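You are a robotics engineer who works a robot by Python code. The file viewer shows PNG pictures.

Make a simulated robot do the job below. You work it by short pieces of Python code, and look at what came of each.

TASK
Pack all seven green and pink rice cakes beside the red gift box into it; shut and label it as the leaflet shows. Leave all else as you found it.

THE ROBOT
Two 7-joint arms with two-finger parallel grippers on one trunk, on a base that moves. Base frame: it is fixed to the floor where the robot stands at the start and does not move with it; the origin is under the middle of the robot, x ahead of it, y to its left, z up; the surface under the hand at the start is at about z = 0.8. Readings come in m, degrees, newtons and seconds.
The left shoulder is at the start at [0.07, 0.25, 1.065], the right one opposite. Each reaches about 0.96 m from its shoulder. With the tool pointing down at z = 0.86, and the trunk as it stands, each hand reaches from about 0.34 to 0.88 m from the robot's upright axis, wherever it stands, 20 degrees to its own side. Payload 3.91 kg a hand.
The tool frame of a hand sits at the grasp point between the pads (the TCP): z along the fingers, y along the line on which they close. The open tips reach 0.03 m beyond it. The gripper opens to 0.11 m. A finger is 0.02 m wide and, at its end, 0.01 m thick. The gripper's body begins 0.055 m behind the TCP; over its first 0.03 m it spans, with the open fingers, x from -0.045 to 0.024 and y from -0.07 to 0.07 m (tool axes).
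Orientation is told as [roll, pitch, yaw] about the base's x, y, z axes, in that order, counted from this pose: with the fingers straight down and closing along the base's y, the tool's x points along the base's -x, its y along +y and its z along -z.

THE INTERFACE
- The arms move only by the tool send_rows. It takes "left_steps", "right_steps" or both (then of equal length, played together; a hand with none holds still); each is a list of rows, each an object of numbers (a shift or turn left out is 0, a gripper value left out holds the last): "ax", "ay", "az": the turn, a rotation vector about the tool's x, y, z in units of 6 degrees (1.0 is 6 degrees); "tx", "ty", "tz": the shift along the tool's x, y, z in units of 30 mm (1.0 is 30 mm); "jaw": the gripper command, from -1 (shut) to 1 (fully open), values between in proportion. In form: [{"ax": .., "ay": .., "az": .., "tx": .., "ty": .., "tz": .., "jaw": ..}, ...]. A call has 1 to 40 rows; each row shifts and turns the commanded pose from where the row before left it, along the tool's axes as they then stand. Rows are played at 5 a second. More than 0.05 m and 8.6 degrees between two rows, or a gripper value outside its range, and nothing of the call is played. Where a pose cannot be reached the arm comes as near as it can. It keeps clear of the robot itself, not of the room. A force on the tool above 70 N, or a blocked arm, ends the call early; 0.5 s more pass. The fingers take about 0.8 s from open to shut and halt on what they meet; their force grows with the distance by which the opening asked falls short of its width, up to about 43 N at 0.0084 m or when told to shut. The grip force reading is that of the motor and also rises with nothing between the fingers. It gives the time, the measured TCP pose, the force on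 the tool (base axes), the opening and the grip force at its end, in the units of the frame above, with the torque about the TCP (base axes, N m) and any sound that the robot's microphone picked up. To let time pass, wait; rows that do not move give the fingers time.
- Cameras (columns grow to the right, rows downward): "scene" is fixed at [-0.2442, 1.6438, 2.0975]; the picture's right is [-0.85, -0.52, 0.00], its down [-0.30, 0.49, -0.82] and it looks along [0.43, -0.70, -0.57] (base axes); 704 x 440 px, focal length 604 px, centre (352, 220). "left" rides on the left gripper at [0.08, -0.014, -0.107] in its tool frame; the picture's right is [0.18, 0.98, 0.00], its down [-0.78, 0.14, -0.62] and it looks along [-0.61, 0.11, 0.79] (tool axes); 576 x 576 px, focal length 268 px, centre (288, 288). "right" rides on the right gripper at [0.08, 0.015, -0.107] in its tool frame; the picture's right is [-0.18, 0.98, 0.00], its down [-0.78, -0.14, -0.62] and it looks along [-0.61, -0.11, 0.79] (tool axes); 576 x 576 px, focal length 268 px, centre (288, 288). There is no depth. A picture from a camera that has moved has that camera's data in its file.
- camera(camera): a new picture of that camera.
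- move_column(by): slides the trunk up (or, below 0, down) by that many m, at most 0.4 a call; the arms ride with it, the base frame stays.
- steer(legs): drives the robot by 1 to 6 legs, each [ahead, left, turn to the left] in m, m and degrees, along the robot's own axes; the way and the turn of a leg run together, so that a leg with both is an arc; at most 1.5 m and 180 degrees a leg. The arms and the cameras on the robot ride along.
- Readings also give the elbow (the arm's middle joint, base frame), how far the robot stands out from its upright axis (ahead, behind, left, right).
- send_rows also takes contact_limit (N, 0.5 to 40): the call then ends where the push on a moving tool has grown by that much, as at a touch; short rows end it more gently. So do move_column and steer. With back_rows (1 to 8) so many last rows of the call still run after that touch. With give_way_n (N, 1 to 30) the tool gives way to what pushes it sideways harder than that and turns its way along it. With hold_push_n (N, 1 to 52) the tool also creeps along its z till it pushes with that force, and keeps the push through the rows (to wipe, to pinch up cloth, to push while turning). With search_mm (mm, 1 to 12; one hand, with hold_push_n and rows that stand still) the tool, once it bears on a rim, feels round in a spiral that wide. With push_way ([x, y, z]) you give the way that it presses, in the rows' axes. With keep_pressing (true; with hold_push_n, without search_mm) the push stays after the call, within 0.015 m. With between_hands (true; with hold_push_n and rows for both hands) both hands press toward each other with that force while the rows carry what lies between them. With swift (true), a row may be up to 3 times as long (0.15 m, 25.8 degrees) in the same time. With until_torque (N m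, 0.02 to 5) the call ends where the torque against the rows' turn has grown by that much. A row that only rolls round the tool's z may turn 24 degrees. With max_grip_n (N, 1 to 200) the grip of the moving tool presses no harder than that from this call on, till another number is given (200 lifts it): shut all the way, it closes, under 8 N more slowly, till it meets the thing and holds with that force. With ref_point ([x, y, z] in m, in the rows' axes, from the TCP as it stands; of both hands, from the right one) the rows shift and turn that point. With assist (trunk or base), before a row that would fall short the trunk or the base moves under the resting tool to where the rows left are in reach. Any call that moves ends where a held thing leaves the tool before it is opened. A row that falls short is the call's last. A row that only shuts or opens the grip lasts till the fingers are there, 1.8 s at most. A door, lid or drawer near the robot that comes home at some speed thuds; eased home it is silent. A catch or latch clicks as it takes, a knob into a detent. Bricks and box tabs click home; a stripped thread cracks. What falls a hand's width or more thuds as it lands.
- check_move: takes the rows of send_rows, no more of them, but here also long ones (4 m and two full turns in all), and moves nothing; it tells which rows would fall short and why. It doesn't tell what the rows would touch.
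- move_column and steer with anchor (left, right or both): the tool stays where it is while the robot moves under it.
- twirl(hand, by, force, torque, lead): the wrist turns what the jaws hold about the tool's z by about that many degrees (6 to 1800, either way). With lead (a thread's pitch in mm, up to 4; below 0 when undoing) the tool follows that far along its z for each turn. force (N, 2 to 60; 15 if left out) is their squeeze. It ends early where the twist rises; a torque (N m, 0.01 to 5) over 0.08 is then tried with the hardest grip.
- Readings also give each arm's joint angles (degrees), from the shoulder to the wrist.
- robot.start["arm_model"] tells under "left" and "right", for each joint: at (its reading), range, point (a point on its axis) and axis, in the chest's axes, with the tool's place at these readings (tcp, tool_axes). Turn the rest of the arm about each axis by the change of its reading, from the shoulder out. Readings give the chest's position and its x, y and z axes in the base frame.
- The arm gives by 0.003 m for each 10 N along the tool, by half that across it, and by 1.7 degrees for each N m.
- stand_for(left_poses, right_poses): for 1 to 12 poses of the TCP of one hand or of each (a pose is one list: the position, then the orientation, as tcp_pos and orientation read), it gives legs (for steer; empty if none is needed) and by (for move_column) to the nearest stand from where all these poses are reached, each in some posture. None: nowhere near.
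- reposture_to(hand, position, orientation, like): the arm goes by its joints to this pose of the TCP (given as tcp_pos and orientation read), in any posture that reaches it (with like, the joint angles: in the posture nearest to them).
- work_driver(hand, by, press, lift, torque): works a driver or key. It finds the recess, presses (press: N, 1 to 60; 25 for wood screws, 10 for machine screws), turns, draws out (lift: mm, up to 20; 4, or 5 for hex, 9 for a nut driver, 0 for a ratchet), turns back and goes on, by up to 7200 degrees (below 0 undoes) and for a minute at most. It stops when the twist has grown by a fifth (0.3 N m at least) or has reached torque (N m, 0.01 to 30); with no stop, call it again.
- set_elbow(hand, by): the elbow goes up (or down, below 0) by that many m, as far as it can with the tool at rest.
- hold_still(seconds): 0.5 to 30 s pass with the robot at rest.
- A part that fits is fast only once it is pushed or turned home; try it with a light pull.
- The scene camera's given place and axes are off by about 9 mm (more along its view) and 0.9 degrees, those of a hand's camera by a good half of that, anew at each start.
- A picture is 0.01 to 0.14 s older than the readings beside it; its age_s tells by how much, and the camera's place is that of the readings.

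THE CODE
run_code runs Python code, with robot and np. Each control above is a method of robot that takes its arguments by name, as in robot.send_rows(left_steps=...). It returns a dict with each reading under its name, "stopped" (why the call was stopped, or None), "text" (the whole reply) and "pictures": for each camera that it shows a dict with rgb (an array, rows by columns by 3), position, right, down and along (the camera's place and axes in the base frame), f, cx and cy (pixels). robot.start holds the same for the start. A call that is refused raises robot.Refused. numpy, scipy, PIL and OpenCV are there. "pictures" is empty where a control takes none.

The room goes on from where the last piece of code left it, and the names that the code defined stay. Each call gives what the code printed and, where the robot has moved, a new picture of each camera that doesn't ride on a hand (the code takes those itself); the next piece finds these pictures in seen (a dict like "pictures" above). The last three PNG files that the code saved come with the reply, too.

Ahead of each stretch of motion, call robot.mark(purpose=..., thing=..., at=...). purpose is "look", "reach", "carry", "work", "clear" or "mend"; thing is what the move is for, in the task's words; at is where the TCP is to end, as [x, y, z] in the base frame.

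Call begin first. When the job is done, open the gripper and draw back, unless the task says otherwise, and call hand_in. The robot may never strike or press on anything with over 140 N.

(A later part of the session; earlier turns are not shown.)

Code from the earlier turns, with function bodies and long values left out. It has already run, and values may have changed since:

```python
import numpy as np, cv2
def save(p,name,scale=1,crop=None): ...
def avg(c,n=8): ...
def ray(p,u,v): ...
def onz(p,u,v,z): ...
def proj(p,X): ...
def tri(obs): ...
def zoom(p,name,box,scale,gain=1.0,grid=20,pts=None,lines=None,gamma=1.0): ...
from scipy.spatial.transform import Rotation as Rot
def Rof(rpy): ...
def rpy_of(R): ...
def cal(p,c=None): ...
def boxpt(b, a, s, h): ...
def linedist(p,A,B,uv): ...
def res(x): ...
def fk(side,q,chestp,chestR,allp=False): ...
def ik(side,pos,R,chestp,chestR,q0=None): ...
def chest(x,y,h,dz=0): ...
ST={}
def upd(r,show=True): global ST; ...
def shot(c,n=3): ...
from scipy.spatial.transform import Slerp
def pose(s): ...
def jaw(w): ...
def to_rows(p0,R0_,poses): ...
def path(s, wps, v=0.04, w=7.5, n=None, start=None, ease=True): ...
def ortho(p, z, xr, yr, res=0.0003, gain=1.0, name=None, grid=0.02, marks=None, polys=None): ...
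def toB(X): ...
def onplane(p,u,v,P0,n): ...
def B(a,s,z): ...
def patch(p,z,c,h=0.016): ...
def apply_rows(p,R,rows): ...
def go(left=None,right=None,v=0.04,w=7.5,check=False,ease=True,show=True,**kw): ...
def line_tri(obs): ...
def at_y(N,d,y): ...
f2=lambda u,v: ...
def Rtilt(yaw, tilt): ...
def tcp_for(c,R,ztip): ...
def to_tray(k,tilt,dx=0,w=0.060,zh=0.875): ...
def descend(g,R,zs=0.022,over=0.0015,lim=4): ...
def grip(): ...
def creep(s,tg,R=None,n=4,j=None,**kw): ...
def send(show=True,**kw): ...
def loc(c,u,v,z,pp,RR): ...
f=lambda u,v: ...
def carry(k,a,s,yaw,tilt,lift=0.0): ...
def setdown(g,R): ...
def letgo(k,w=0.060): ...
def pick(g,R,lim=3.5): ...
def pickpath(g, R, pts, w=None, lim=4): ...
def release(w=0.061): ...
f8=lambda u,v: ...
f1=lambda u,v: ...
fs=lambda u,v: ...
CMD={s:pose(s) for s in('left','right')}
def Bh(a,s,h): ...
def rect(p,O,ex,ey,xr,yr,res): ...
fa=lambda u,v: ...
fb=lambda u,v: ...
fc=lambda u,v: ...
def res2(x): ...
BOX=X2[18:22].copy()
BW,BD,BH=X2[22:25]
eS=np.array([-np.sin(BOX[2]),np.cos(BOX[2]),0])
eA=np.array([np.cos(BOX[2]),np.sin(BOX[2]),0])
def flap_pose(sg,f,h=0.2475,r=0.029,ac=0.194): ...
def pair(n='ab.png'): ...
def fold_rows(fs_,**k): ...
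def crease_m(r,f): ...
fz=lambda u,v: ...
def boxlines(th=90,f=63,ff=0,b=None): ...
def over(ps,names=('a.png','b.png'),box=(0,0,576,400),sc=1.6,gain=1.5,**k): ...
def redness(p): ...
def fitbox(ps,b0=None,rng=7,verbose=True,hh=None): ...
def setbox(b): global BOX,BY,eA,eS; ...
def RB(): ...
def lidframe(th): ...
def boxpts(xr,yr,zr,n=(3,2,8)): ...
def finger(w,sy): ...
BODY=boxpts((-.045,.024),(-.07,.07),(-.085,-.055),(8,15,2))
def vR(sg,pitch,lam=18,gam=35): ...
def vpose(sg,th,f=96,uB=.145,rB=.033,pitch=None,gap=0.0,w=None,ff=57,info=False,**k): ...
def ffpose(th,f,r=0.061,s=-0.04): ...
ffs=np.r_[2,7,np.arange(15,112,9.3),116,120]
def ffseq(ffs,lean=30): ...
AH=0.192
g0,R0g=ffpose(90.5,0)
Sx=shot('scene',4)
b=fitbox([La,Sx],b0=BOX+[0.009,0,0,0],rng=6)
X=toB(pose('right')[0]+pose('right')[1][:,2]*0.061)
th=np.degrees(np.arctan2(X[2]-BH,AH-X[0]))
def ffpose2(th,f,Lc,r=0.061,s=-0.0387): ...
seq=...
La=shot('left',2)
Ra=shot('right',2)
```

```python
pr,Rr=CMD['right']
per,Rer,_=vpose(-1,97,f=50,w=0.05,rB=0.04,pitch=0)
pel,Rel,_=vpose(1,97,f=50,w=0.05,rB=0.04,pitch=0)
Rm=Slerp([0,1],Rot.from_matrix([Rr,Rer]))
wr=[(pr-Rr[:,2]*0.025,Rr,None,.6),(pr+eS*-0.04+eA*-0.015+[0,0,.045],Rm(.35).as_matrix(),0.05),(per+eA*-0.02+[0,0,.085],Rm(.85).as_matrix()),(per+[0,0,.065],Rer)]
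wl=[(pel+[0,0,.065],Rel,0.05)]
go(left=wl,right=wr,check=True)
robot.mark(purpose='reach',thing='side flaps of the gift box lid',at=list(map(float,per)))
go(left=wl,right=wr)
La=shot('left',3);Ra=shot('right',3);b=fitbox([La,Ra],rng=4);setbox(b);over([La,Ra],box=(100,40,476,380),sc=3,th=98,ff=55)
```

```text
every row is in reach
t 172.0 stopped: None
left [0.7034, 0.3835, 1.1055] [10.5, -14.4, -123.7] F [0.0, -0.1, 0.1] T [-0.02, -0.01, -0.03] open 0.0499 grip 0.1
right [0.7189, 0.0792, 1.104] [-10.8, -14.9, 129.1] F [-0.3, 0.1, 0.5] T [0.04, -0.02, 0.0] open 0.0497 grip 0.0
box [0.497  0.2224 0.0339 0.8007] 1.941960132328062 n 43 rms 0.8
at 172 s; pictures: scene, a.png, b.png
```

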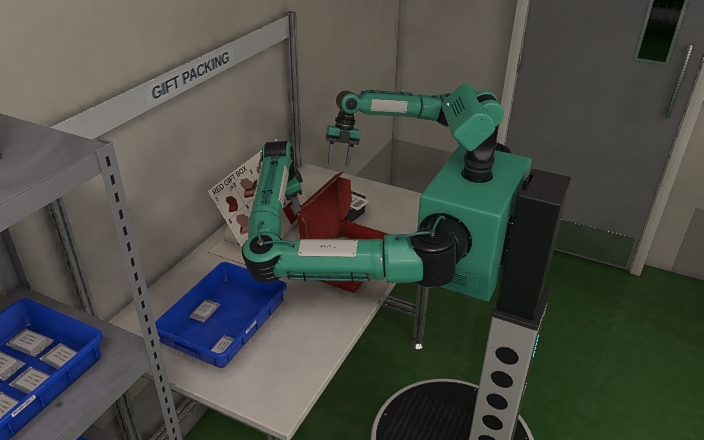

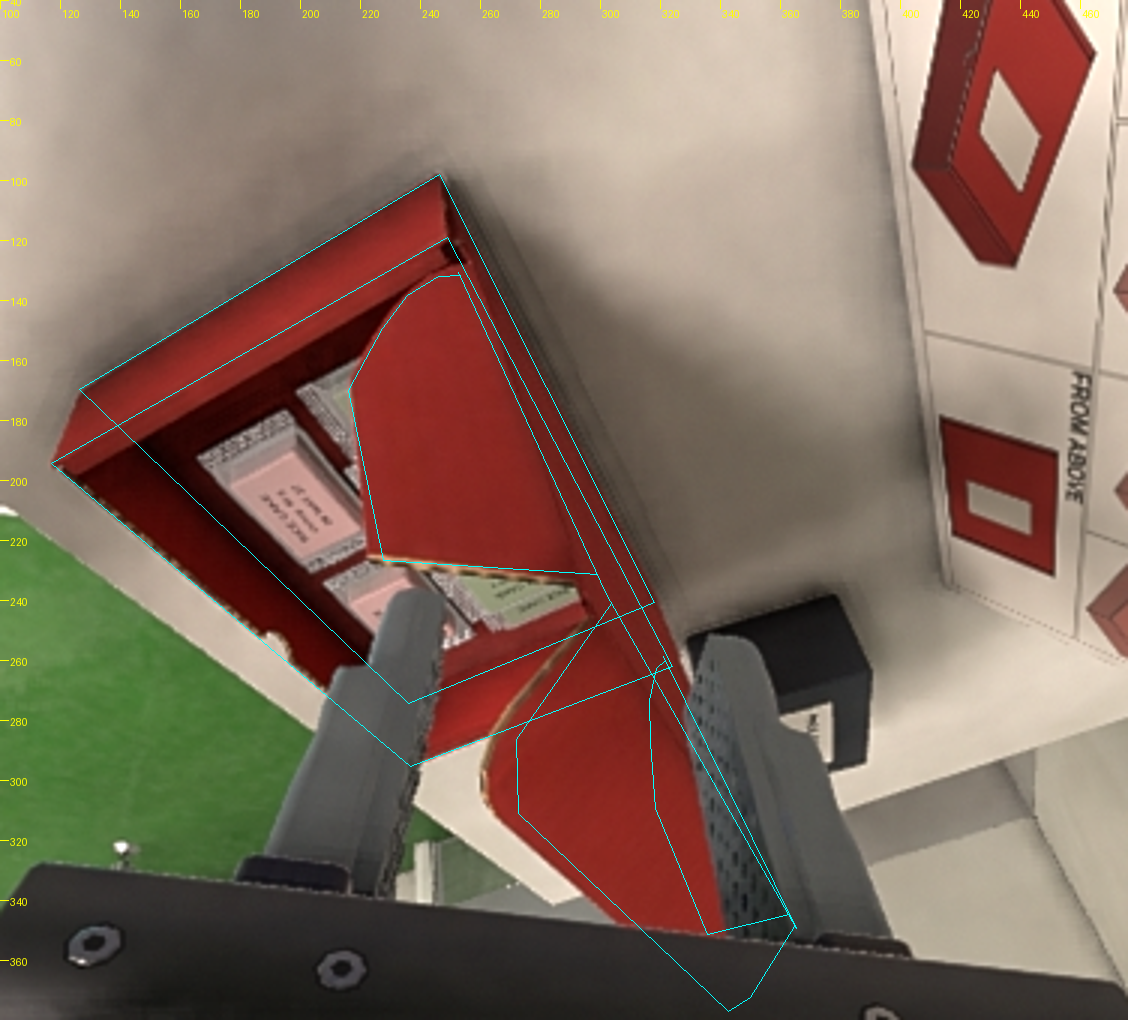

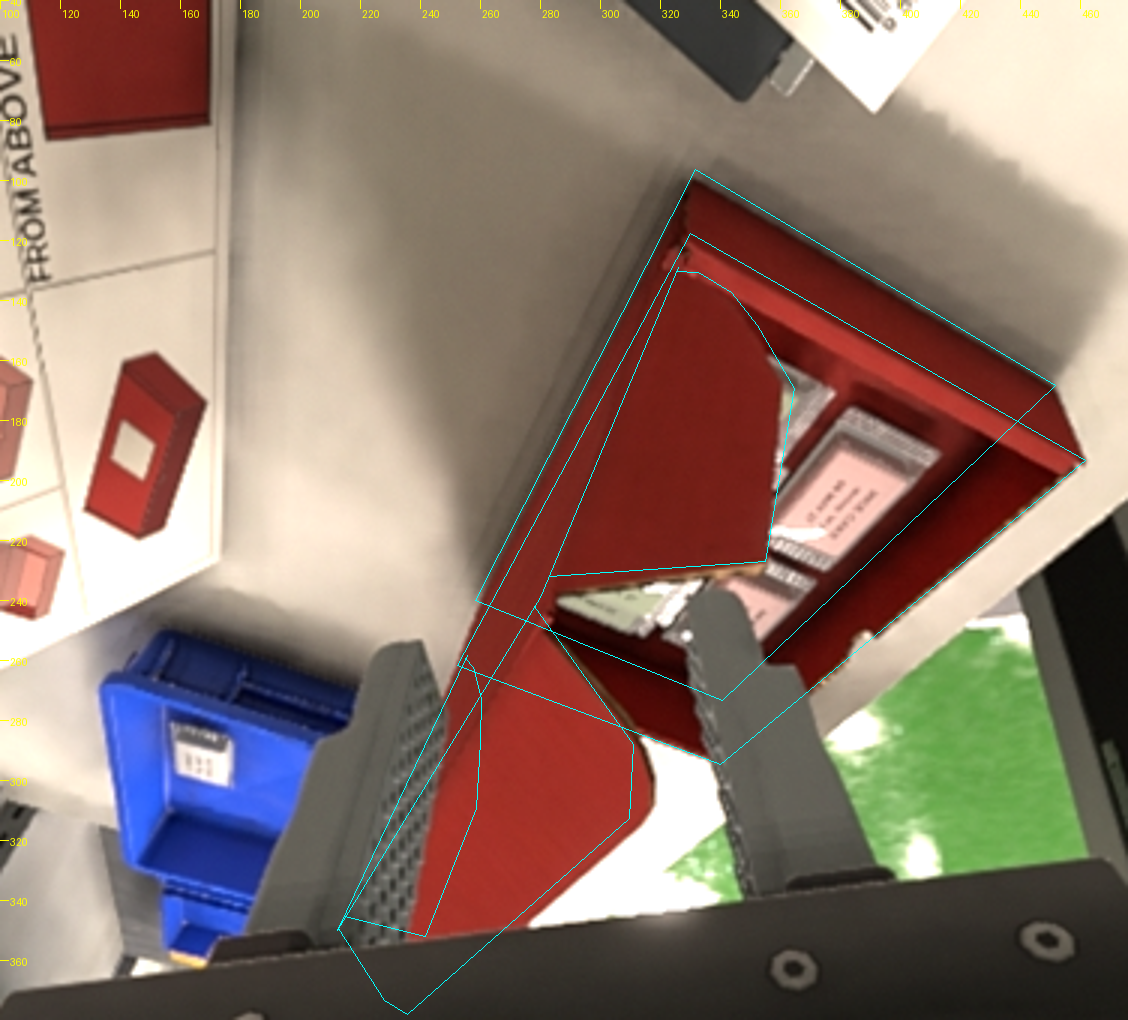

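```python
setbox(np.array([0.4970,0.2222,np.radians(2.1),0.8007]));AH=0.193
def vrows(seq,sides=('left','right')):
    out={}
    for s in sides:
        sg=1 if s=='left' else -1;ps=[]
        for q in seq:
            q=dict(q);th=q.pop('th');dz=q.pop('dz',0);q.setdefault('pitch',max(0,(90-th)*.4))
            p_,R_,w_=vpose(sg,th,**q);ps.append((p_+[0,0,dz],R_,jaw(w_)))
        out[s+'_steps']=to_rows(*CMD[s],ps)
    return out
vpose(1,96.5,f=50,w=0.05,rB=0.04,pitch=0,info=True)
E=dict(th=96.5,f=50,w=0.05,rB=0.04)
seqA=[dict(E,dz=d) for d in(.058,.046,.032,.018,.007,0)]
seqB=[dict(th=96,f=60,w=.046,rB=.038),dict(th=95,f=72,w=.046,rB=.036),dict(th=93,f=84,w=.046,rB=.034),dict(th=90,f=93,w=.046),dict(th=86,f=97,w=.046)]+[dict(th=t,f=97,w=.046) for t in(81,76,71,66,62,60)]
seqC=[dict(th=t,f=97,w=.046) for t in(58,54,49,44,39,34,30,27,25,24)]
print(robot.check_move(**vrows(seqA+seqB+seqC))['text'])
r=send(**vrows(seqA),contact_limit=4)
if not r['stopped']:
    robot.mark(purpose='work',thing='lid of the gift box',at=list(map(float,vpose(1,24,w=.046)[0])))
    r=send(**vrows(seqB))
La=shot('left',2);Ra=shot('right',2);over([La,Ra],box=(100,20,476,360),sc=3,th=60,f=97,ff=57)
```

```text
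th 96 w 0.050 A(u,s) 0.187 0.130  B minh 0.142 Bcrease 0.0305 body 0.026 [0.2143 0.1523 0.2368]
every row is in reach
t 175.0 stopped: None
left [0.7037, 0.383, 1.0396] [10.9, -14.6, -124.4] F [0.7, -0.7, -0.4] T [-0.01, 0.0, 0.0] open 0.0499 grip 0.0
right [0.717, 0.0792, 1.0385] [-10.7, -14.5, 128.6] F [0.1, -0.3, -0.2] T [0.02, -0.03, 0.0] open 0.0497 grip 0.0
t 177.6 stopped: None
left [0.6009, 0.3576, 1.0025] [20.2, -7.4, -126.4] F [0.0, 1.4, 0.3] T [0.04, 0.0, -0.01] open 0.046 grip 0.1
right [0.6132, 0.0965, 1.0037] [-20.6, -7.5, 130.3] F [1.3, -0.8, 2.8] T [0.02, 0.0, -0.04] open 0.046 grip 0.9
at 178 s; pictures: scene, a.png, b.png
```

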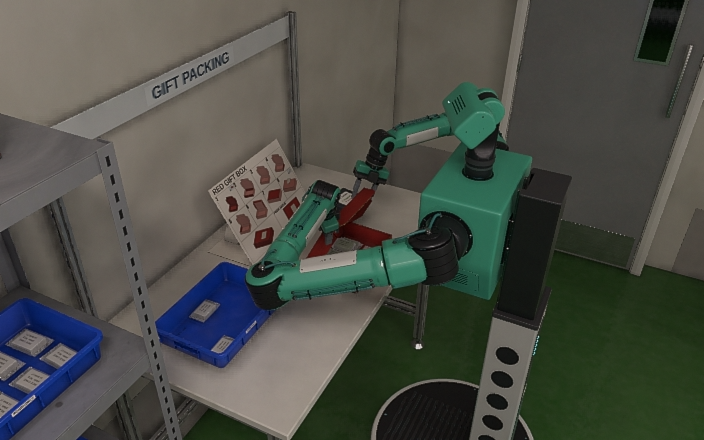

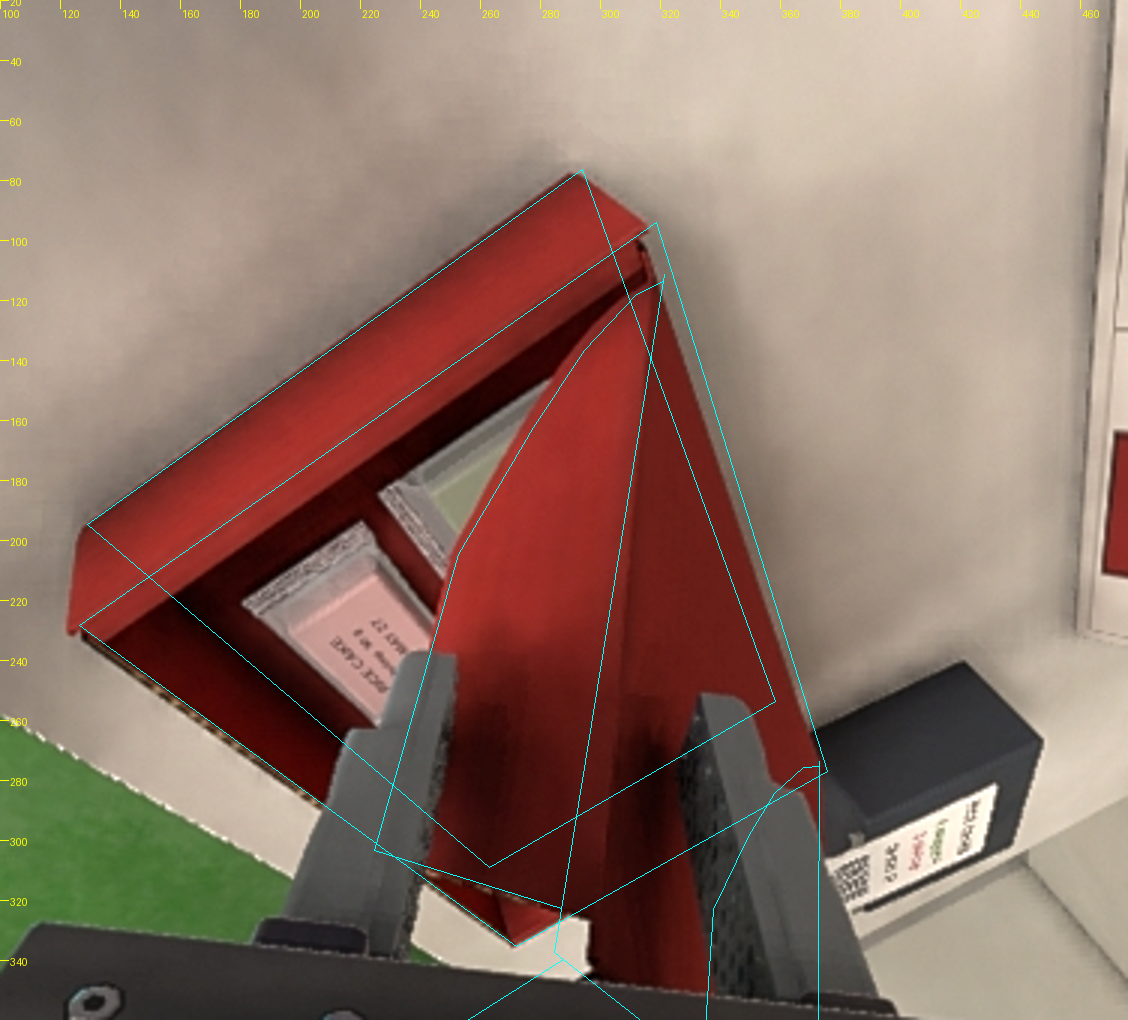

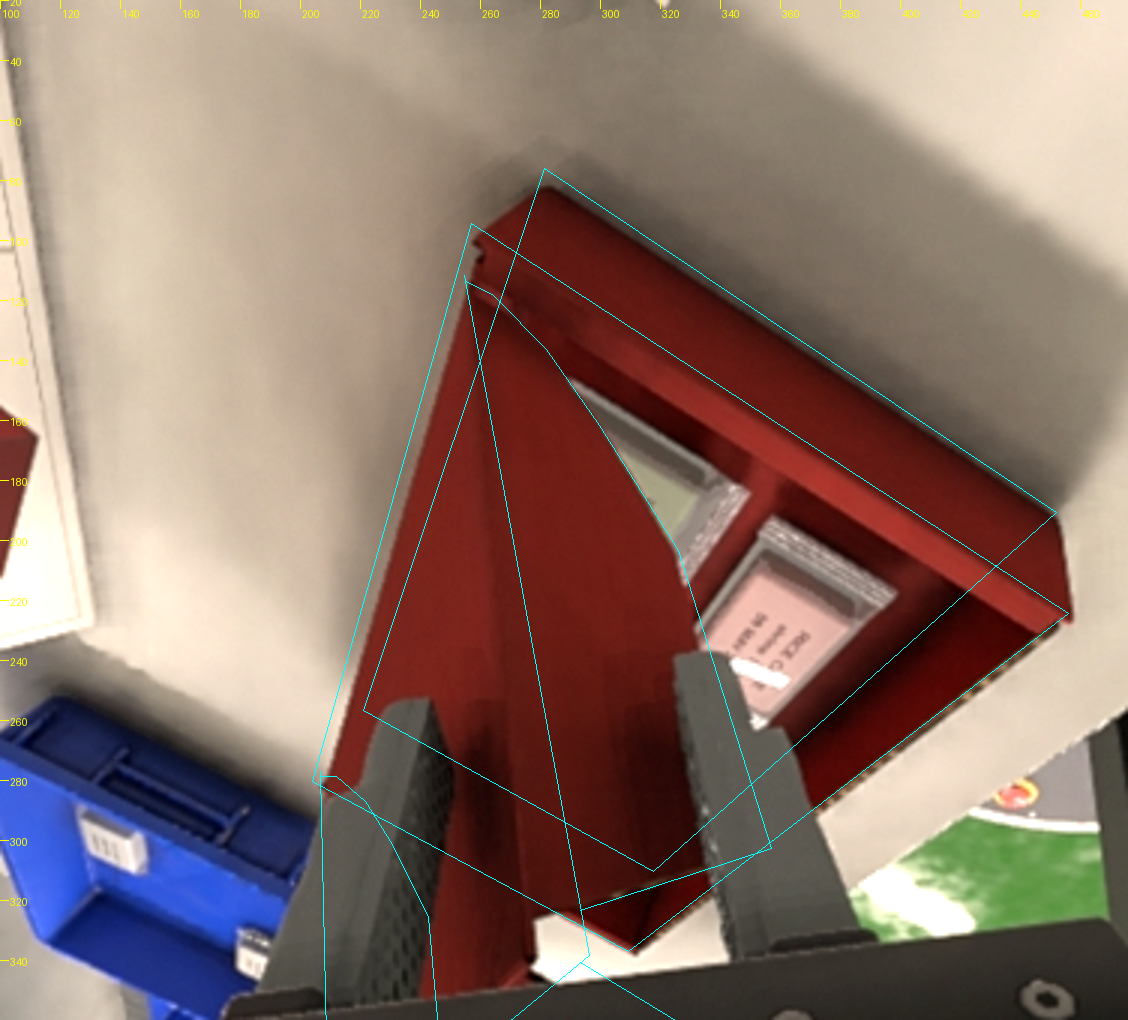

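```python
b=fitbox([La,Ra],rng=6);setbox((b+BOX)/2)
r=send(**vrows(seqC))
La=shot('left',2);Ra=shot('right',2);b=fitbox([La,Ra],rng=7)
zoom(La,'a.png',(0,0,576,420),2,1.5);zoom(Ra,'b.png',(0,0,576,420),2,1.5)
Sx=shot('scene',4);zoom(Sx,'s.png',(275,170,415,310),6,1.8,10)
```

```text
box [0.4932 0.2228 0.0394 0.8007] 2.2581384087277465 n 104 rms 0.83
t 179.9 stopped: None
left [0.5451, 0.3558, 0.9263] [31.8, 1.5, -126.7] F [-0.2, 1.2, 1.2] T [0.04, -0.03, 0.02] open 0.0461 grip 0.6
right [0.5557, 0.0958, 0.927] [-31.3, 1.5, 131.2] F [0.6, -1.7, 1.3] T [-0.01, -0.03, 0.0] open 0.046 grip 1.2
box [0.4929 0.2218 0.05   0.8007] 2.8663480635869965 n 88 rms 0.57
at 180 s; pictures: scene, a.png, b.png, s.png
```

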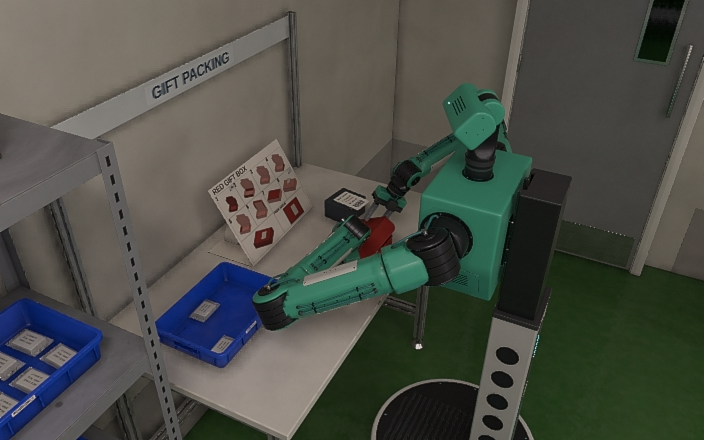

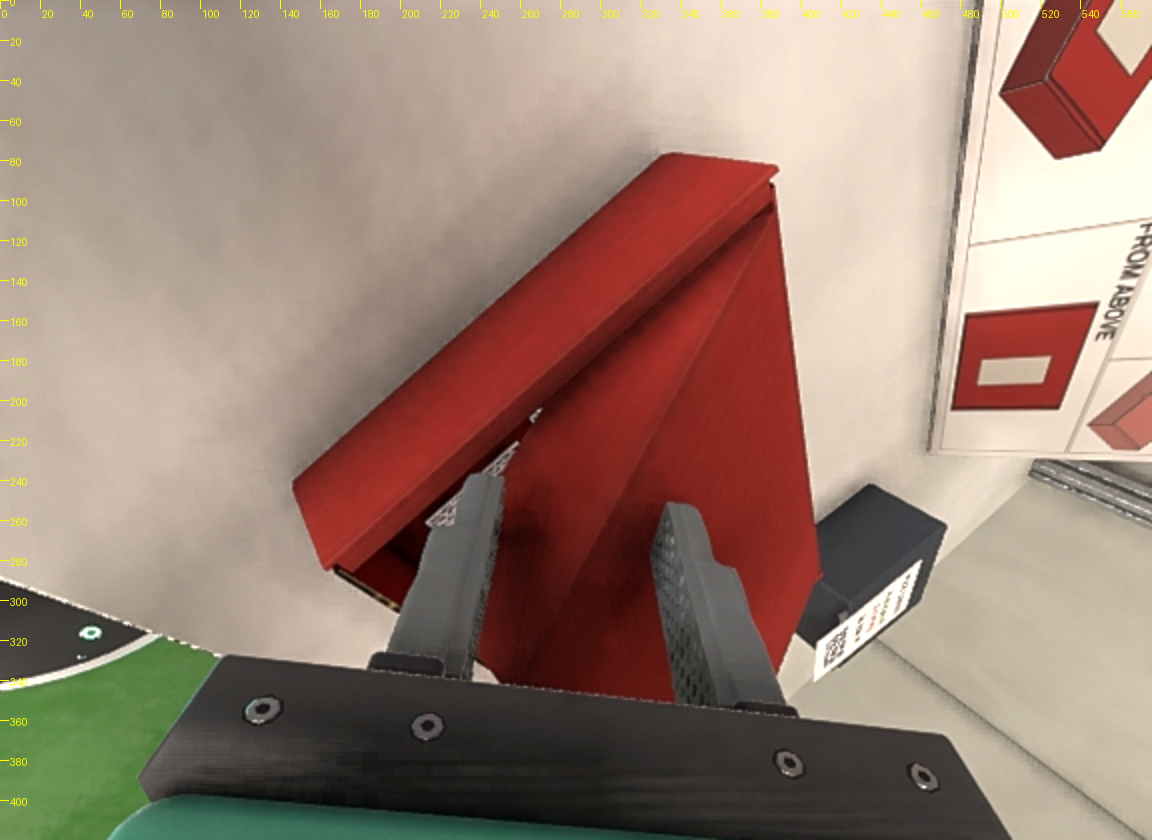

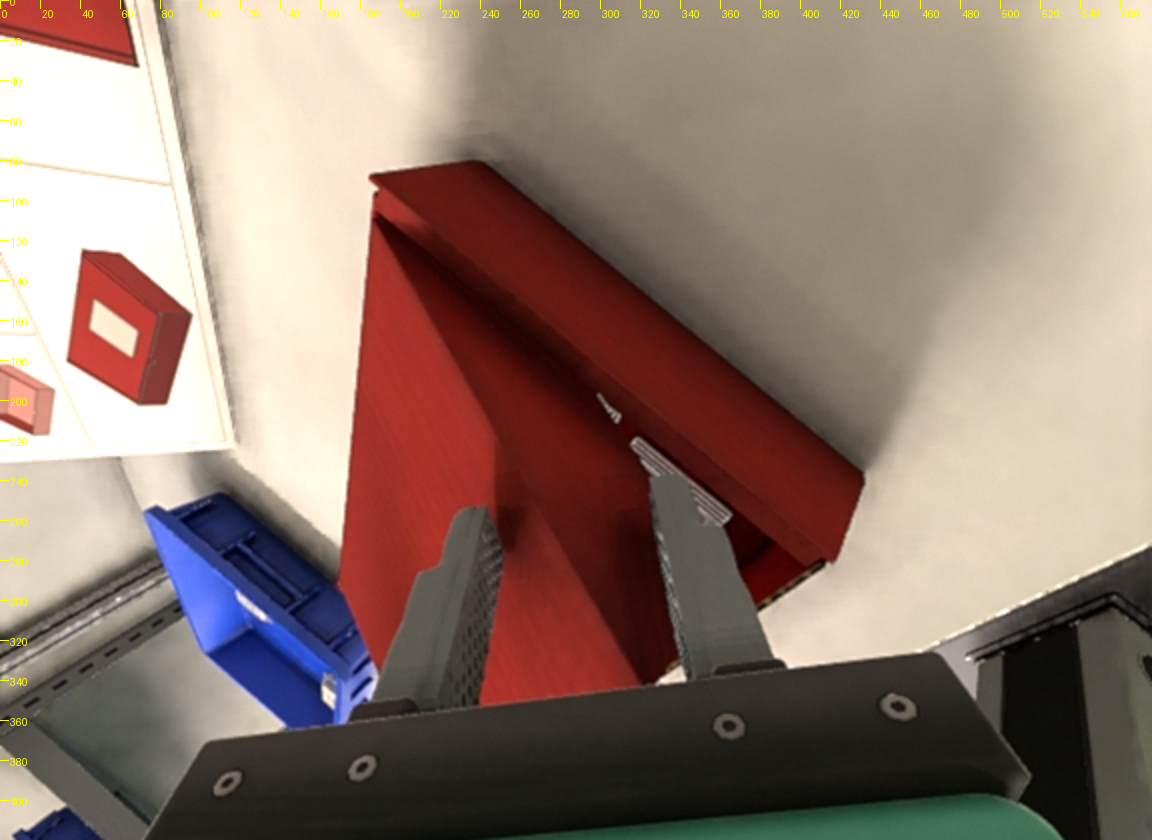

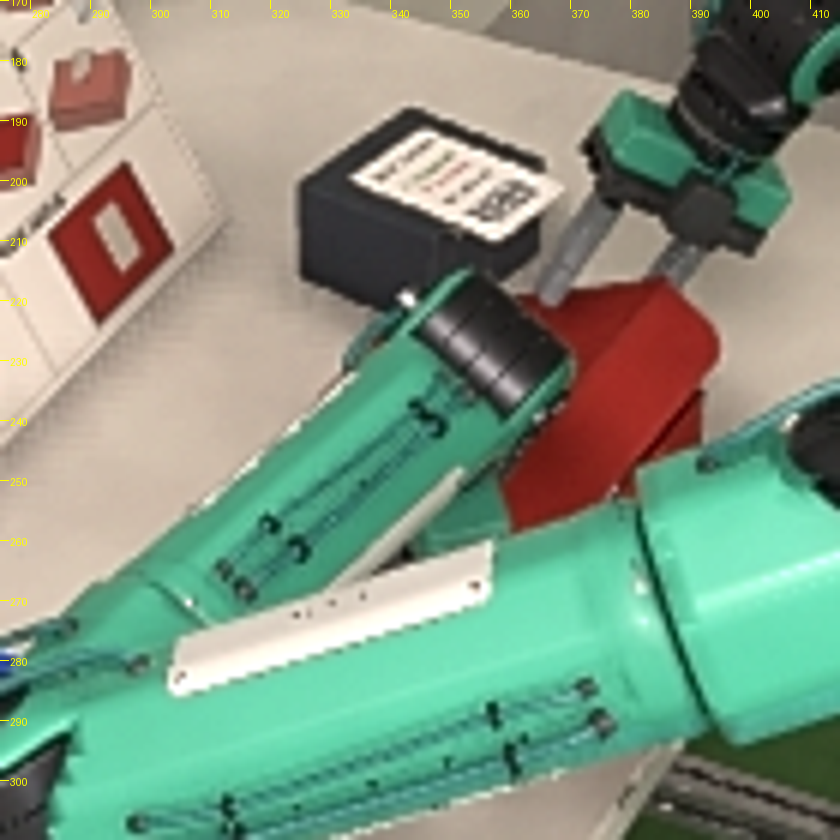

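```python
setbox(np.array([0.4930,0.2220,np.radians(2.6),0.8007]))
print(ST['left_elbow'],ST['right_elbow'],ST['left_joint angles'],ST['right_joint angles'])
# present lid angle from the right hand's rear finger
def lid_angle(s):
    p,R=pose(s);sg=1 if s=='left' else -1;w=ST[s+'_opening']
    X=np.array([toB(p+R@q) for q in finger(w,sg)]);d=np.hypot(AH-X[:,0],X[:,2]-BH)
    return np.degrees(np.arctan2(X[:,2]-BH,AH-X[:,0])-0.0015/d).min()
print(lid_angle('left'),lid_angle('right'))
from scipy.optimize import brentq
def backpose(th,s=0.06,w=0.108,d=0.016,gap=0.001):
    O,U,N=lidframe(th);Pr=np.array([BD+gap,s,BH-d])
    yt=lambda be:np.array([-np.cos(be),0,np.sin(be)])
    be=brentq(lambda be:-(Pr+w*yt(be)-O)@N-0.0015,-.2,1.2)
    R=Rot.from_euler('y',be).as_matrix()@Rof([0,0,-90])
    T=Pr+w/2*yt(be)-R[:,2]*0.03
    return Bh(*T),RB()@R
pl,Rl=CMD['left'];pb,Rb=backpose(26)
Rm=Slerp([0,1],Rot.from_matrix([Rl,Rb]))
wl=[(pl-Rl[:,2]*0.03+eS*0.003,Rl,None,.7),(Bh(0.105,0.105,0.185),Rm(.45).as_matrix(),0.108),(pb-Rb[:,2]*0.04+eA*0.008,Rb),(pb-Rb[:,2]*0.012+eA*0.006,Rb,None,.6)]
go(left=wl,check=True)
cp=np.array(ST['chest position']);cR=np.array(ST['chest axes']).T;q=np.array(ST['left_joint angles'])
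for t in(26,12,0):
    q,e=ik('left',*backpose(t),cp,cR,q);pts=fk('left',q,cp,cR,True)[2];print(t,q.round(0),round(e,1),pts[3].round(2),pts[5].round(2))
rows=path('left',wl,start=CMD['left']);p,R=CMD['left']
for d in rows:
    p,R=apply_rows(p,R,[d]);w=(d.get('jaw',jaw(.046))+1)/2*.11
    X=np.array([toB(p+R@q) for q in np.vstack([finger(w,1),finger(w,-1)])]);O,U,N=lidframe(26.5)
    m=(np.abs(X[:,1])<.13)&((X-O)@U>0)&((X-O)@U<.21);print(round(-((X[m]-O)@N).max(),3) if m.any() else None,end=' ')
```

```text
[0.4624, 0.7862, 1.0863] [0.3165, -0.2912, 1.1782] [65.9, 29.1, -91.7, 126.8, 37.2, -76.0, -30.7] [64.2, 75.7, -90.7, 136.0, 47.7, -50.4, -55.8]
25.099612338156064 25.0650200418354
every row is in reach
26 [  63.   -3.  -70.   55.   84. -111.  -32.] 0.0 [0.51 0.56 1.06] [0.76 0.29 1.05]
12 [  62.    2.  -72.   70.   76. -104.  -26.] 0.0 [0.5  0.6  1.05] [0.71 0.29 1.07]
0 [ 61.   5. -75.  80.  68. -99. -21.] 0.0 [0.5  0.62 1.04] [0.67 0.29 1.07]
0.005 0.041 0.05 0.059 0.008 0.016 0.027 0.036 0.043 0.047 0.048 0.042 0.025 0.015
at 180 s; pictures: scene
```

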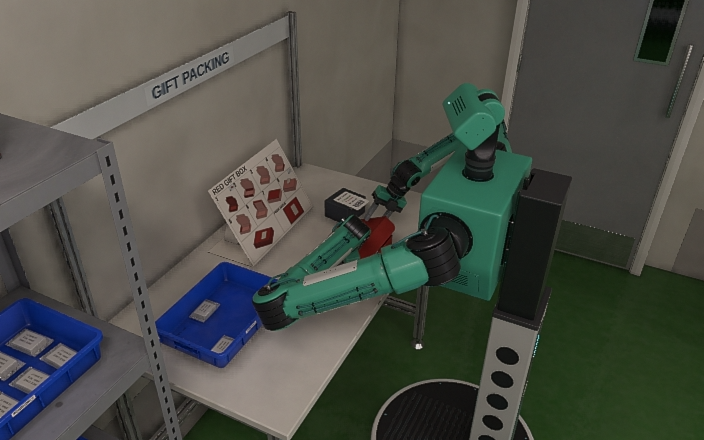

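```python
pb,Rb=backpose(25)
wl=[(pl-Rl[:,2]*0.035+eS*0.003,Rl,None,.7),(Bh(0.10,0.105,0.195),Rm(.45).as_matrix(),0.108),(pb-Rb[:,2]*0.04+eA*0.008,Rb),(pb-Rb[:,2]*0.014+eA*0.005,Rb,None,.6)]
robot.mark(purpose='reach',thing='lid and back of the gift box',at=list(map(float,pb)))
go(left=wl)
La=shot('left',2);b=fitbox([La,Ra],rng=5);zoom(cal(La),'a.png',(0,0,576,420),2,1.5,lines=boxlines(th=25,f=90,ff=57))
```

```text
t 183.1 stopped: None
left [0.6688, 0.2902, 0.9096] [-33.0, -0.2, -87.9] F [0.8, 0.4, -0.3] T [0.04, 0.0, 0.01] open 0.1079 grip 0.1
right [0.5559, 0.0956, 0.9273] [-31.2, 1.5, 131.2] F [0.4, -0.8, 1.7] T [-0.01, 0.03, -0.01] open 0.046 grip 1.4
box [0.4935 0.2228 0.0419 0.8007] 2.397970762979609 n 66 rms 0.51
at 183 s; pictures: scene, a.png
```

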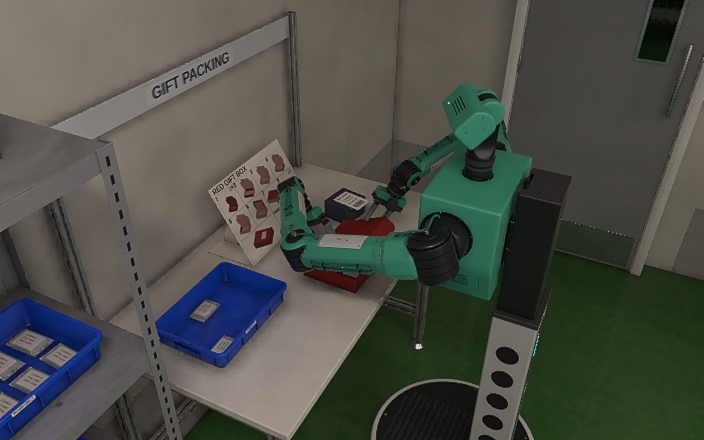

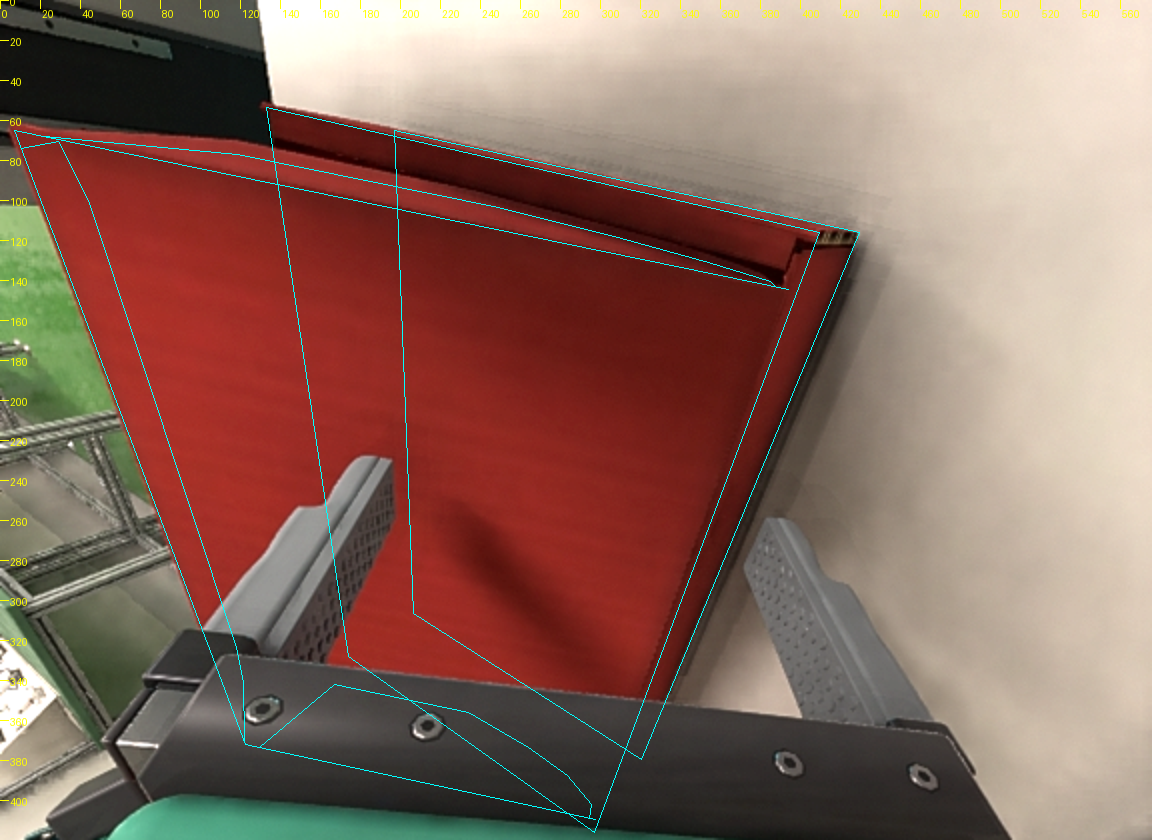

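```python
pb,Rb=backpose(24,gap=0.0)
r=creep('left',pb,Rb,5,contact_limit=4)
def pushpose(th,phi,r=0.040,s=-0.04,lean=25,off=0.0):
    O,U,N=lidframe(th);ph=np.radians(phi)
    fd=np.array([-np.cos(ph),0,np.sin(ph)]);fo=np.array([np.sin(ph),0,np.cos(ph)])
    C=O+U*.19+fd*r+fo*(0.0015+off)+[0,s,0]
    R=Rot.from_euler('y',-lean,degrees=True).as_matrix()@Rof([0,0,0])
    cs=np.array([R@[x_,0,.03] for x_ in(-.01,.01)]);T=C-cs[np.argmin(cs@fo)]
    return Bh(*T),RB()@R
pr,Rr=CMD['right'];p0,R0p=pushpose(24,-33,off=0.012)
Rm=Slerp([0,1],Rot.from_matrix([Rr,R0p]))
wr=[(pr-Rr[:,2]*0.035-eS*0.003,Rr,None,.7),(Bh(0.02,-0.135,0.20),Rm(.3).as_matrix(),0.04),(Bh(-0.03,-0.07,0.195),Rm(.8).as_matrix()),(p0+[0,0,.015],R0p),(p0,R0p,None,.5)]
go(right=wr,check=True)
rows=path('right',wr,start=CMD['right']);p,R=CMD['right']
for d in rows:
    p,R=apply_rows(p,R,[d]);w=(d.get('jaw',jaw(.046))+1)/2*.11
    X=np.array([toB(p+R@q) for q in np.vstack([finger(w,1),finger(w,-1),BODY])]);O,U,N=lidframe(25)
    fl=np.array([O+U*u+[0,s_,0] for u in np.linspace(0,.19,30) for s_ in np.linspace(-.1275,.1275,40)]+[O+U*(.19+r_*np.cos(1.0))+N*r_*np.sin(1.0)+[0,s_,0] for r_ in np.linspace(0,.052,10) for s_ in np.linspace(-.124,.124,40)])
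    print(np.sqrt(((X[:,None]-fl[None])**2).sum(-1)).min().round(3),end=' ')
```

```text
t 184.5 stopped: None
left [0.654, 0.2901, 0.8976] [-32.3, -0.3, -87.7] F [0.8, -1.0, 1.2] T [0.01, 0.1, 0.0] open 0.1081 grip 0.2
right [0.5558, 0.0956, 0.927] [-31.2, 1.5, 131.2] F [-0.5, -2.2, 1.0] T [0.0, 0.01, 0.01] open 0.046 grip 1.3
right hand would fall short: row 5, 6, 7, 8, 9, 10, 11, 12, 13, 14, 15, 16, 17 (row 5: joint 4 at its end (1 is at the shoulder); short by 0.009 m and 5.0 degrees; the last pose is in reach with the trunk moved by 0.1 m; with assist the robot looks for a place from which the rows are in reach)
0.008 0.013 0.007 0.007 0.015 0.021 0.025 0.027 0.029 0.032 0.036 0.039 0.039 0.04 0.043 0.044 0.042 0.036 0.027 0.017 0.011
at 184 s; pictures: scene
```

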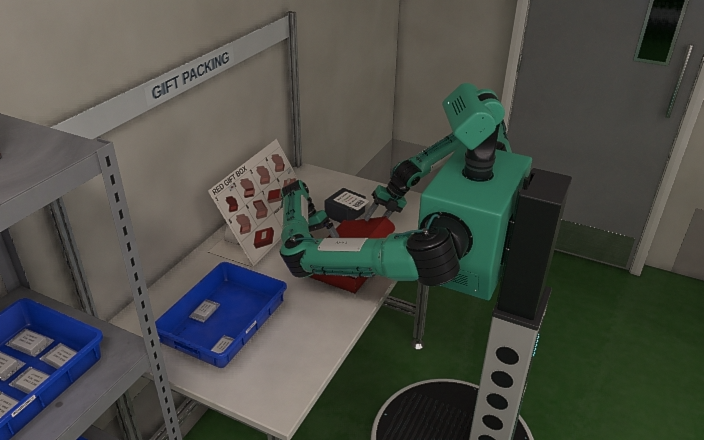

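```python
def pushpose(th,phi,r=0.040,s=-0.03,lean=15,off=0.0):
    O,U,N=lidframe(th);ph=np.radians(phi)
    fd=np.array([-np.cos(ph),0,np.sin(ph)]);fo=np.array([np.sin(ph),0,np.cos(ph)])
    C=O+U*.19+fd*r+fo*(0.0015+off)+[0,s,0]
    R=Rot.from_euler('y',-lean,degrees=True).as_matrix()@Rof([0,0,90])
    cs=np.array([R@[0,y_,z_] for y_,z_ in((-.0095,.025),(-.006,.03),(.006,.03))]);T=C-cs[np.argmin(cs@fo)]
    return Bh(*T),RB()@R
p0,R0p=pushpose(24,-33,off=0.010)
Rm=Slerp([0,1],Rot.from_matrix([Rr,R0p]))
wr=[(pr+[0,0,.03]-eS*0.012,Rm(.1).as_matrix(),None,.7),(Bh(0.04,-0.14,0.20),Rm(.55).as_matrix()),(Bh(-0.005,-0.07,0.20),Rm(.95).as_matrix(),0.0),(p0+[0,0,.012],R0p),(p0,R0p,None,.5)]
go(right=wr,check=True)
rows=path('right',wr,start=CMD['right']);p,R=CMD['right']
for d in rows:
    p,R=apply_rows(p,R,[d]);w=(d.get('jaw',jaw(.046))+1)/2*.11
    X=np.array([toB(p+R@q) for q in np.vstack([finger(w,1),finger(w,-1),BODY])])
    print(np.sqrt(((X[:,None]-fl[None])**2).sum(-1)).min().round(3),w.__round__(3),end=' | ')
print(robot.check_move(right_steps=rows+to_rows(p,R,[(*pushpose(*q),None) for q in[(24,-50),(23,-70),(21,-90),(13,-91)]]))['text'])
```

```text
right hand would fall short: row 6, 7, 8 (row 6: joint 4 at its end (1 is at the shoulder); short by 0.021 m and 3.0 degrees; the last pose is in reach with the trunk moved by 0.05 m; with assist the robot looks for a place from which the rows are in reach)
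0.012 0.046 | 0.01 0.046 | 0.015 0.046 | 0.022 0.046 | 0.033 0.0 | 0.032 0.0 | 0.037 0.0 | 0.026 0.0 | 0.013 0.0 | 0.008 0.0 | right hand would fall short: row 6, 7, 8 (row 6: joint 4 at its end (1 is at the shoulder); short by 0.021 m and 3.0 degrees; another posture of the arm reaches the last pose; with assist the robot looks for a place from which the rows are in reach)
at 184 s; pictures: scene
```

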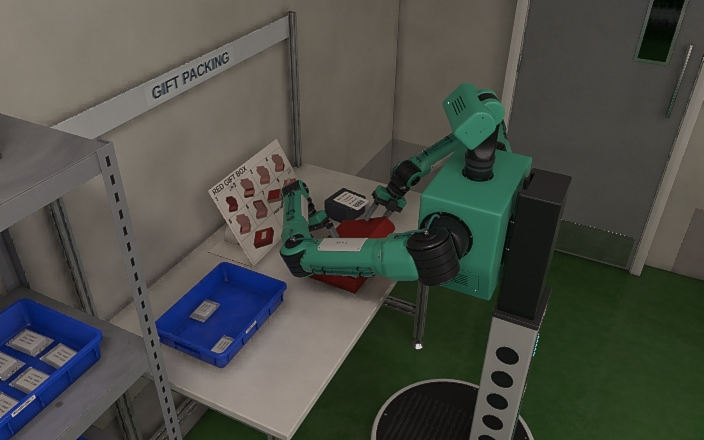

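```python
def PP(th,phi,**k): return pushpose(th,phi,s=-0.015,lean=np.interp(-phi,[33,85],[2,15]),**k)
p0,R0p=PP(24,-33,off=0.010)
Rm=Slerp([0,1],Rot.from_matrix([Rr,R0p]))
wr=[(pr+[0,0,.028]-eS*0.012,Rm(.15).as_matrix(),None,.7),(Bh(0.05,-0.14,0.198),Rm(.75).as_matrix()),(Bh(0.005,-0.065,0.197),R0p,0.0),(p0+[0,0,.012],R0p),(p0,R0p,None,.5)]
rows=path('right',wr,start=CMD['right']);p,R=CMD['right']
for d in rows:
    p,R=apply_rows(p,R,[d]);w=(d.get('jaw',jaw(.046))+1)/2*.11
    X=np.array([toB(p+R@q) for q in np.vstack([finger(w,1),finger(w,-1),BODY])])
    print(np.sqrt(((X[:,None]-fl[None])**2).sum(-1)).min().round(3),end=' | ')
t=robot.check_move(right_steps=rows+to_rows(p,R,[(*PP(*q),None) for q in[(24,-50),(23,-70),(21,-90),(13,-91)]]))['text'];print(t)
if t.startswith('every'):
    robot.mark(purpose='reach',thing='front flap of the gift box lid',at=list(map(float,p0)))
    send(right_steps=rows)
    Ra=shot('right',2);La=shot('left',2);over([La,Ra],box=(0,0,576,420),sc=2,th=24,f=90,ff=57)
```

```text
0.009 | 0.012 | 0.01 | 0.014 | 0.021 | 0.026 | 0.032 | 0.03 | 0.03 | 0.024 | 0.013 | 0.007 | every row is in reach
t 187.2 stopped: None
left [0.6542, 0.2904, 0.8976] [-32.6, -0.3, -87.7] F [0.5, -0.9, 2.4] T [0.01, 0.12, 0.02] open 0.1081 grip 0.6
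right [0.465, 0.2059, 0.9536] [-2.1, -0.2, 92.8] F [0.1, 0.3, 0.5] T [0.02, -0.03, -0.03] open 0.0 grip 31.1
at 187 s; pictures: scene, a.png, b.png
```

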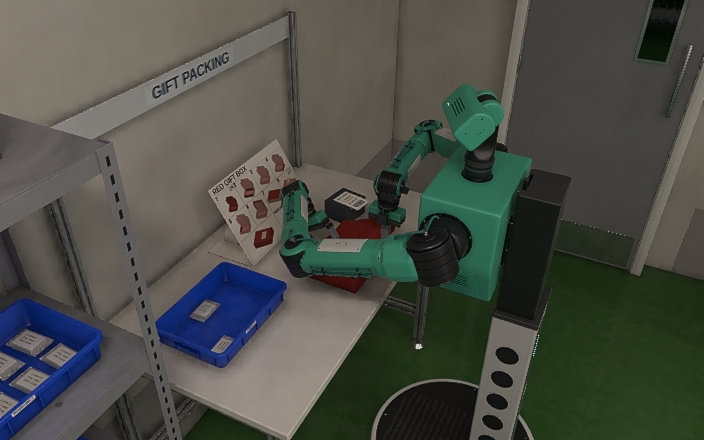

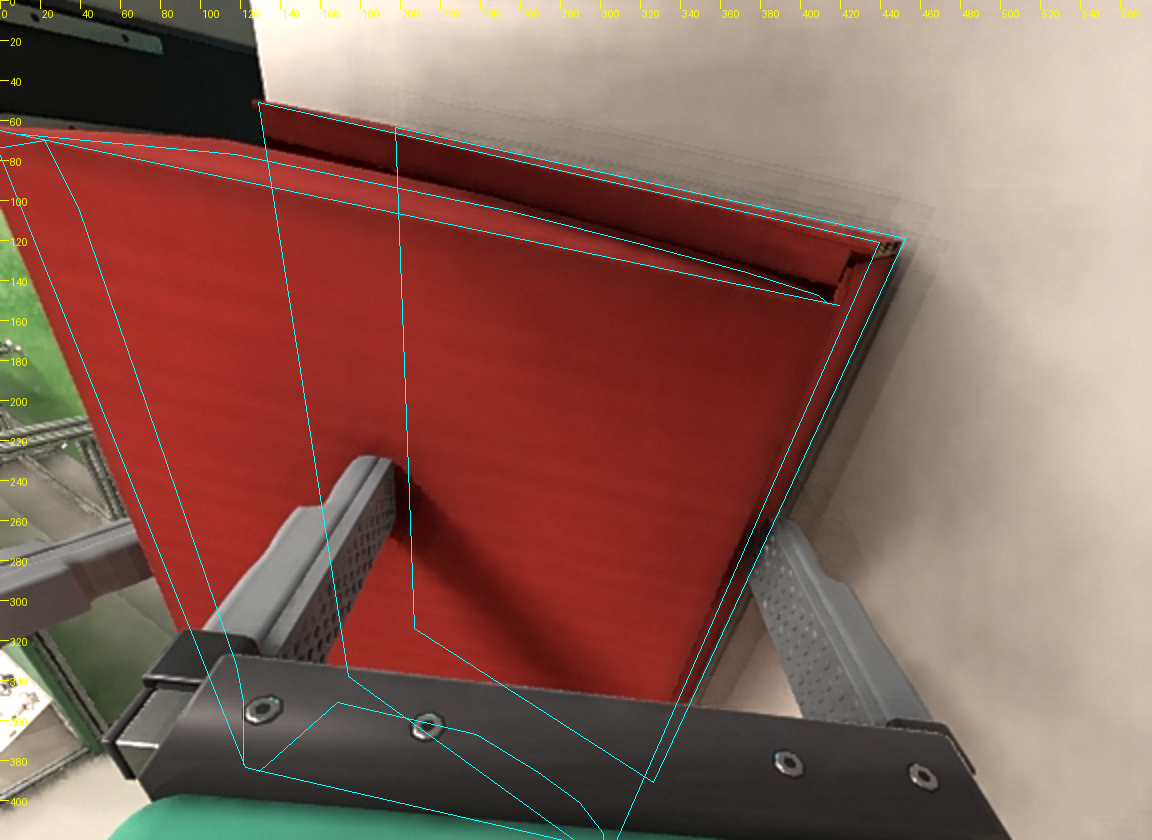

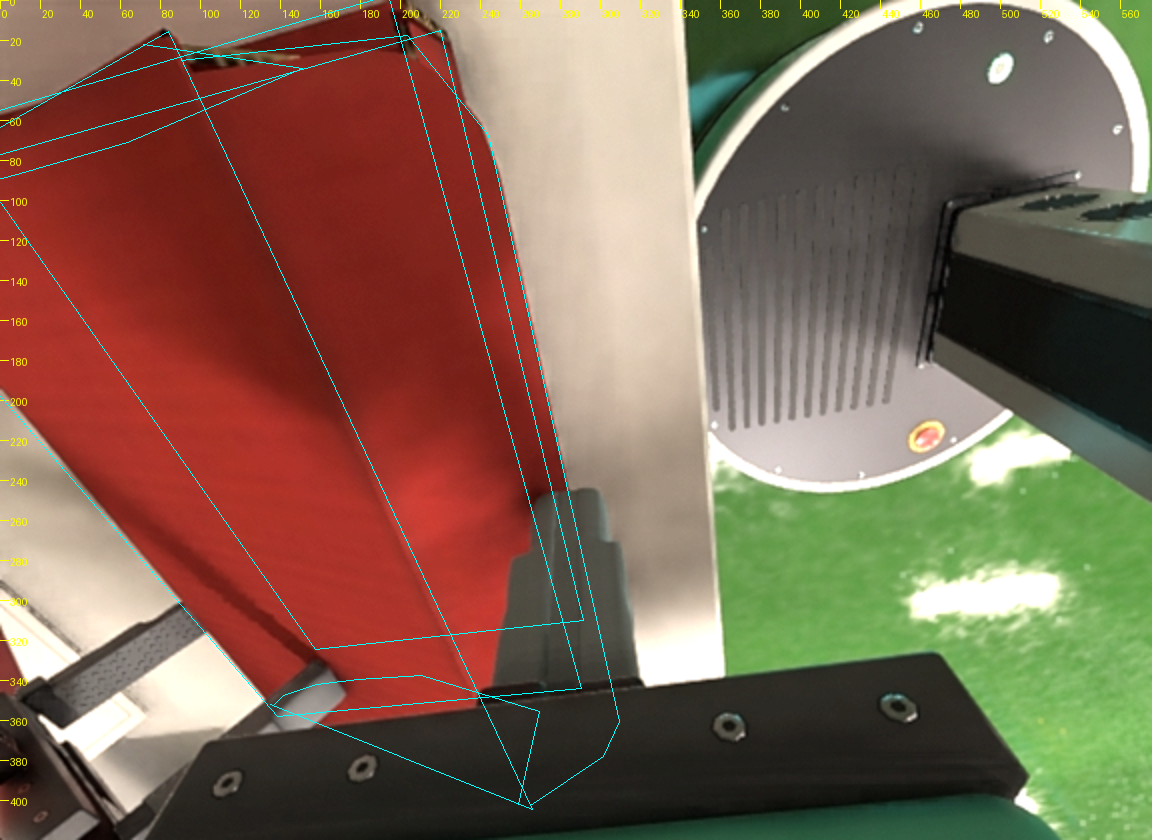

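```python
def both_rows(seq,r=0.039):
    return dict(left_steps=to_rows(*CMD['left'],[(*backpose(t,gap=0.0),None) for t,_ in seq]),right_steps=to_rows(*CMD['right'],[(*PP(t,ph,r=r),None) for t,ph in seq]))
robot.mark(purpose='work',thing='front flap of the gift box lid',at=list(map(float,PP(13,-91)[0])))
r=send(**both_rows([(24,-28),(24,-35),(24,-43),(24,-52),(24,-61),(23.5,-69),(23,-76),(22.5,-82),(21.5,-86),(20.5,-88),(20,-89)]))
Ra=shot('right',2);La=shot('left',2);over([La,Ra],box=(0,0,576,420),sc=2,th=20,f=90,ff=109)
zoom(Ra,'c.png',(100,0,400,380),3,1.7)
```

```text
t 189.7 stopped: None
left [0.6528, 0.2903, 0.8974] [-28.2, -0.1, -87.4] F [2.0, 0.7, -0.7] T [0.07, -0.11, 0.06] open 0.1086 grip 1.3
right [0.4889, 0.2078, 0.9082] [-14.7, 0.0, 92.8] F [-3.6, -1.1, 2.4] T [-0.08, 0.09, -0.02] open 0.0 grip 31.2
at 190 s; pictures: scene, a.png, b.png, c.png
```

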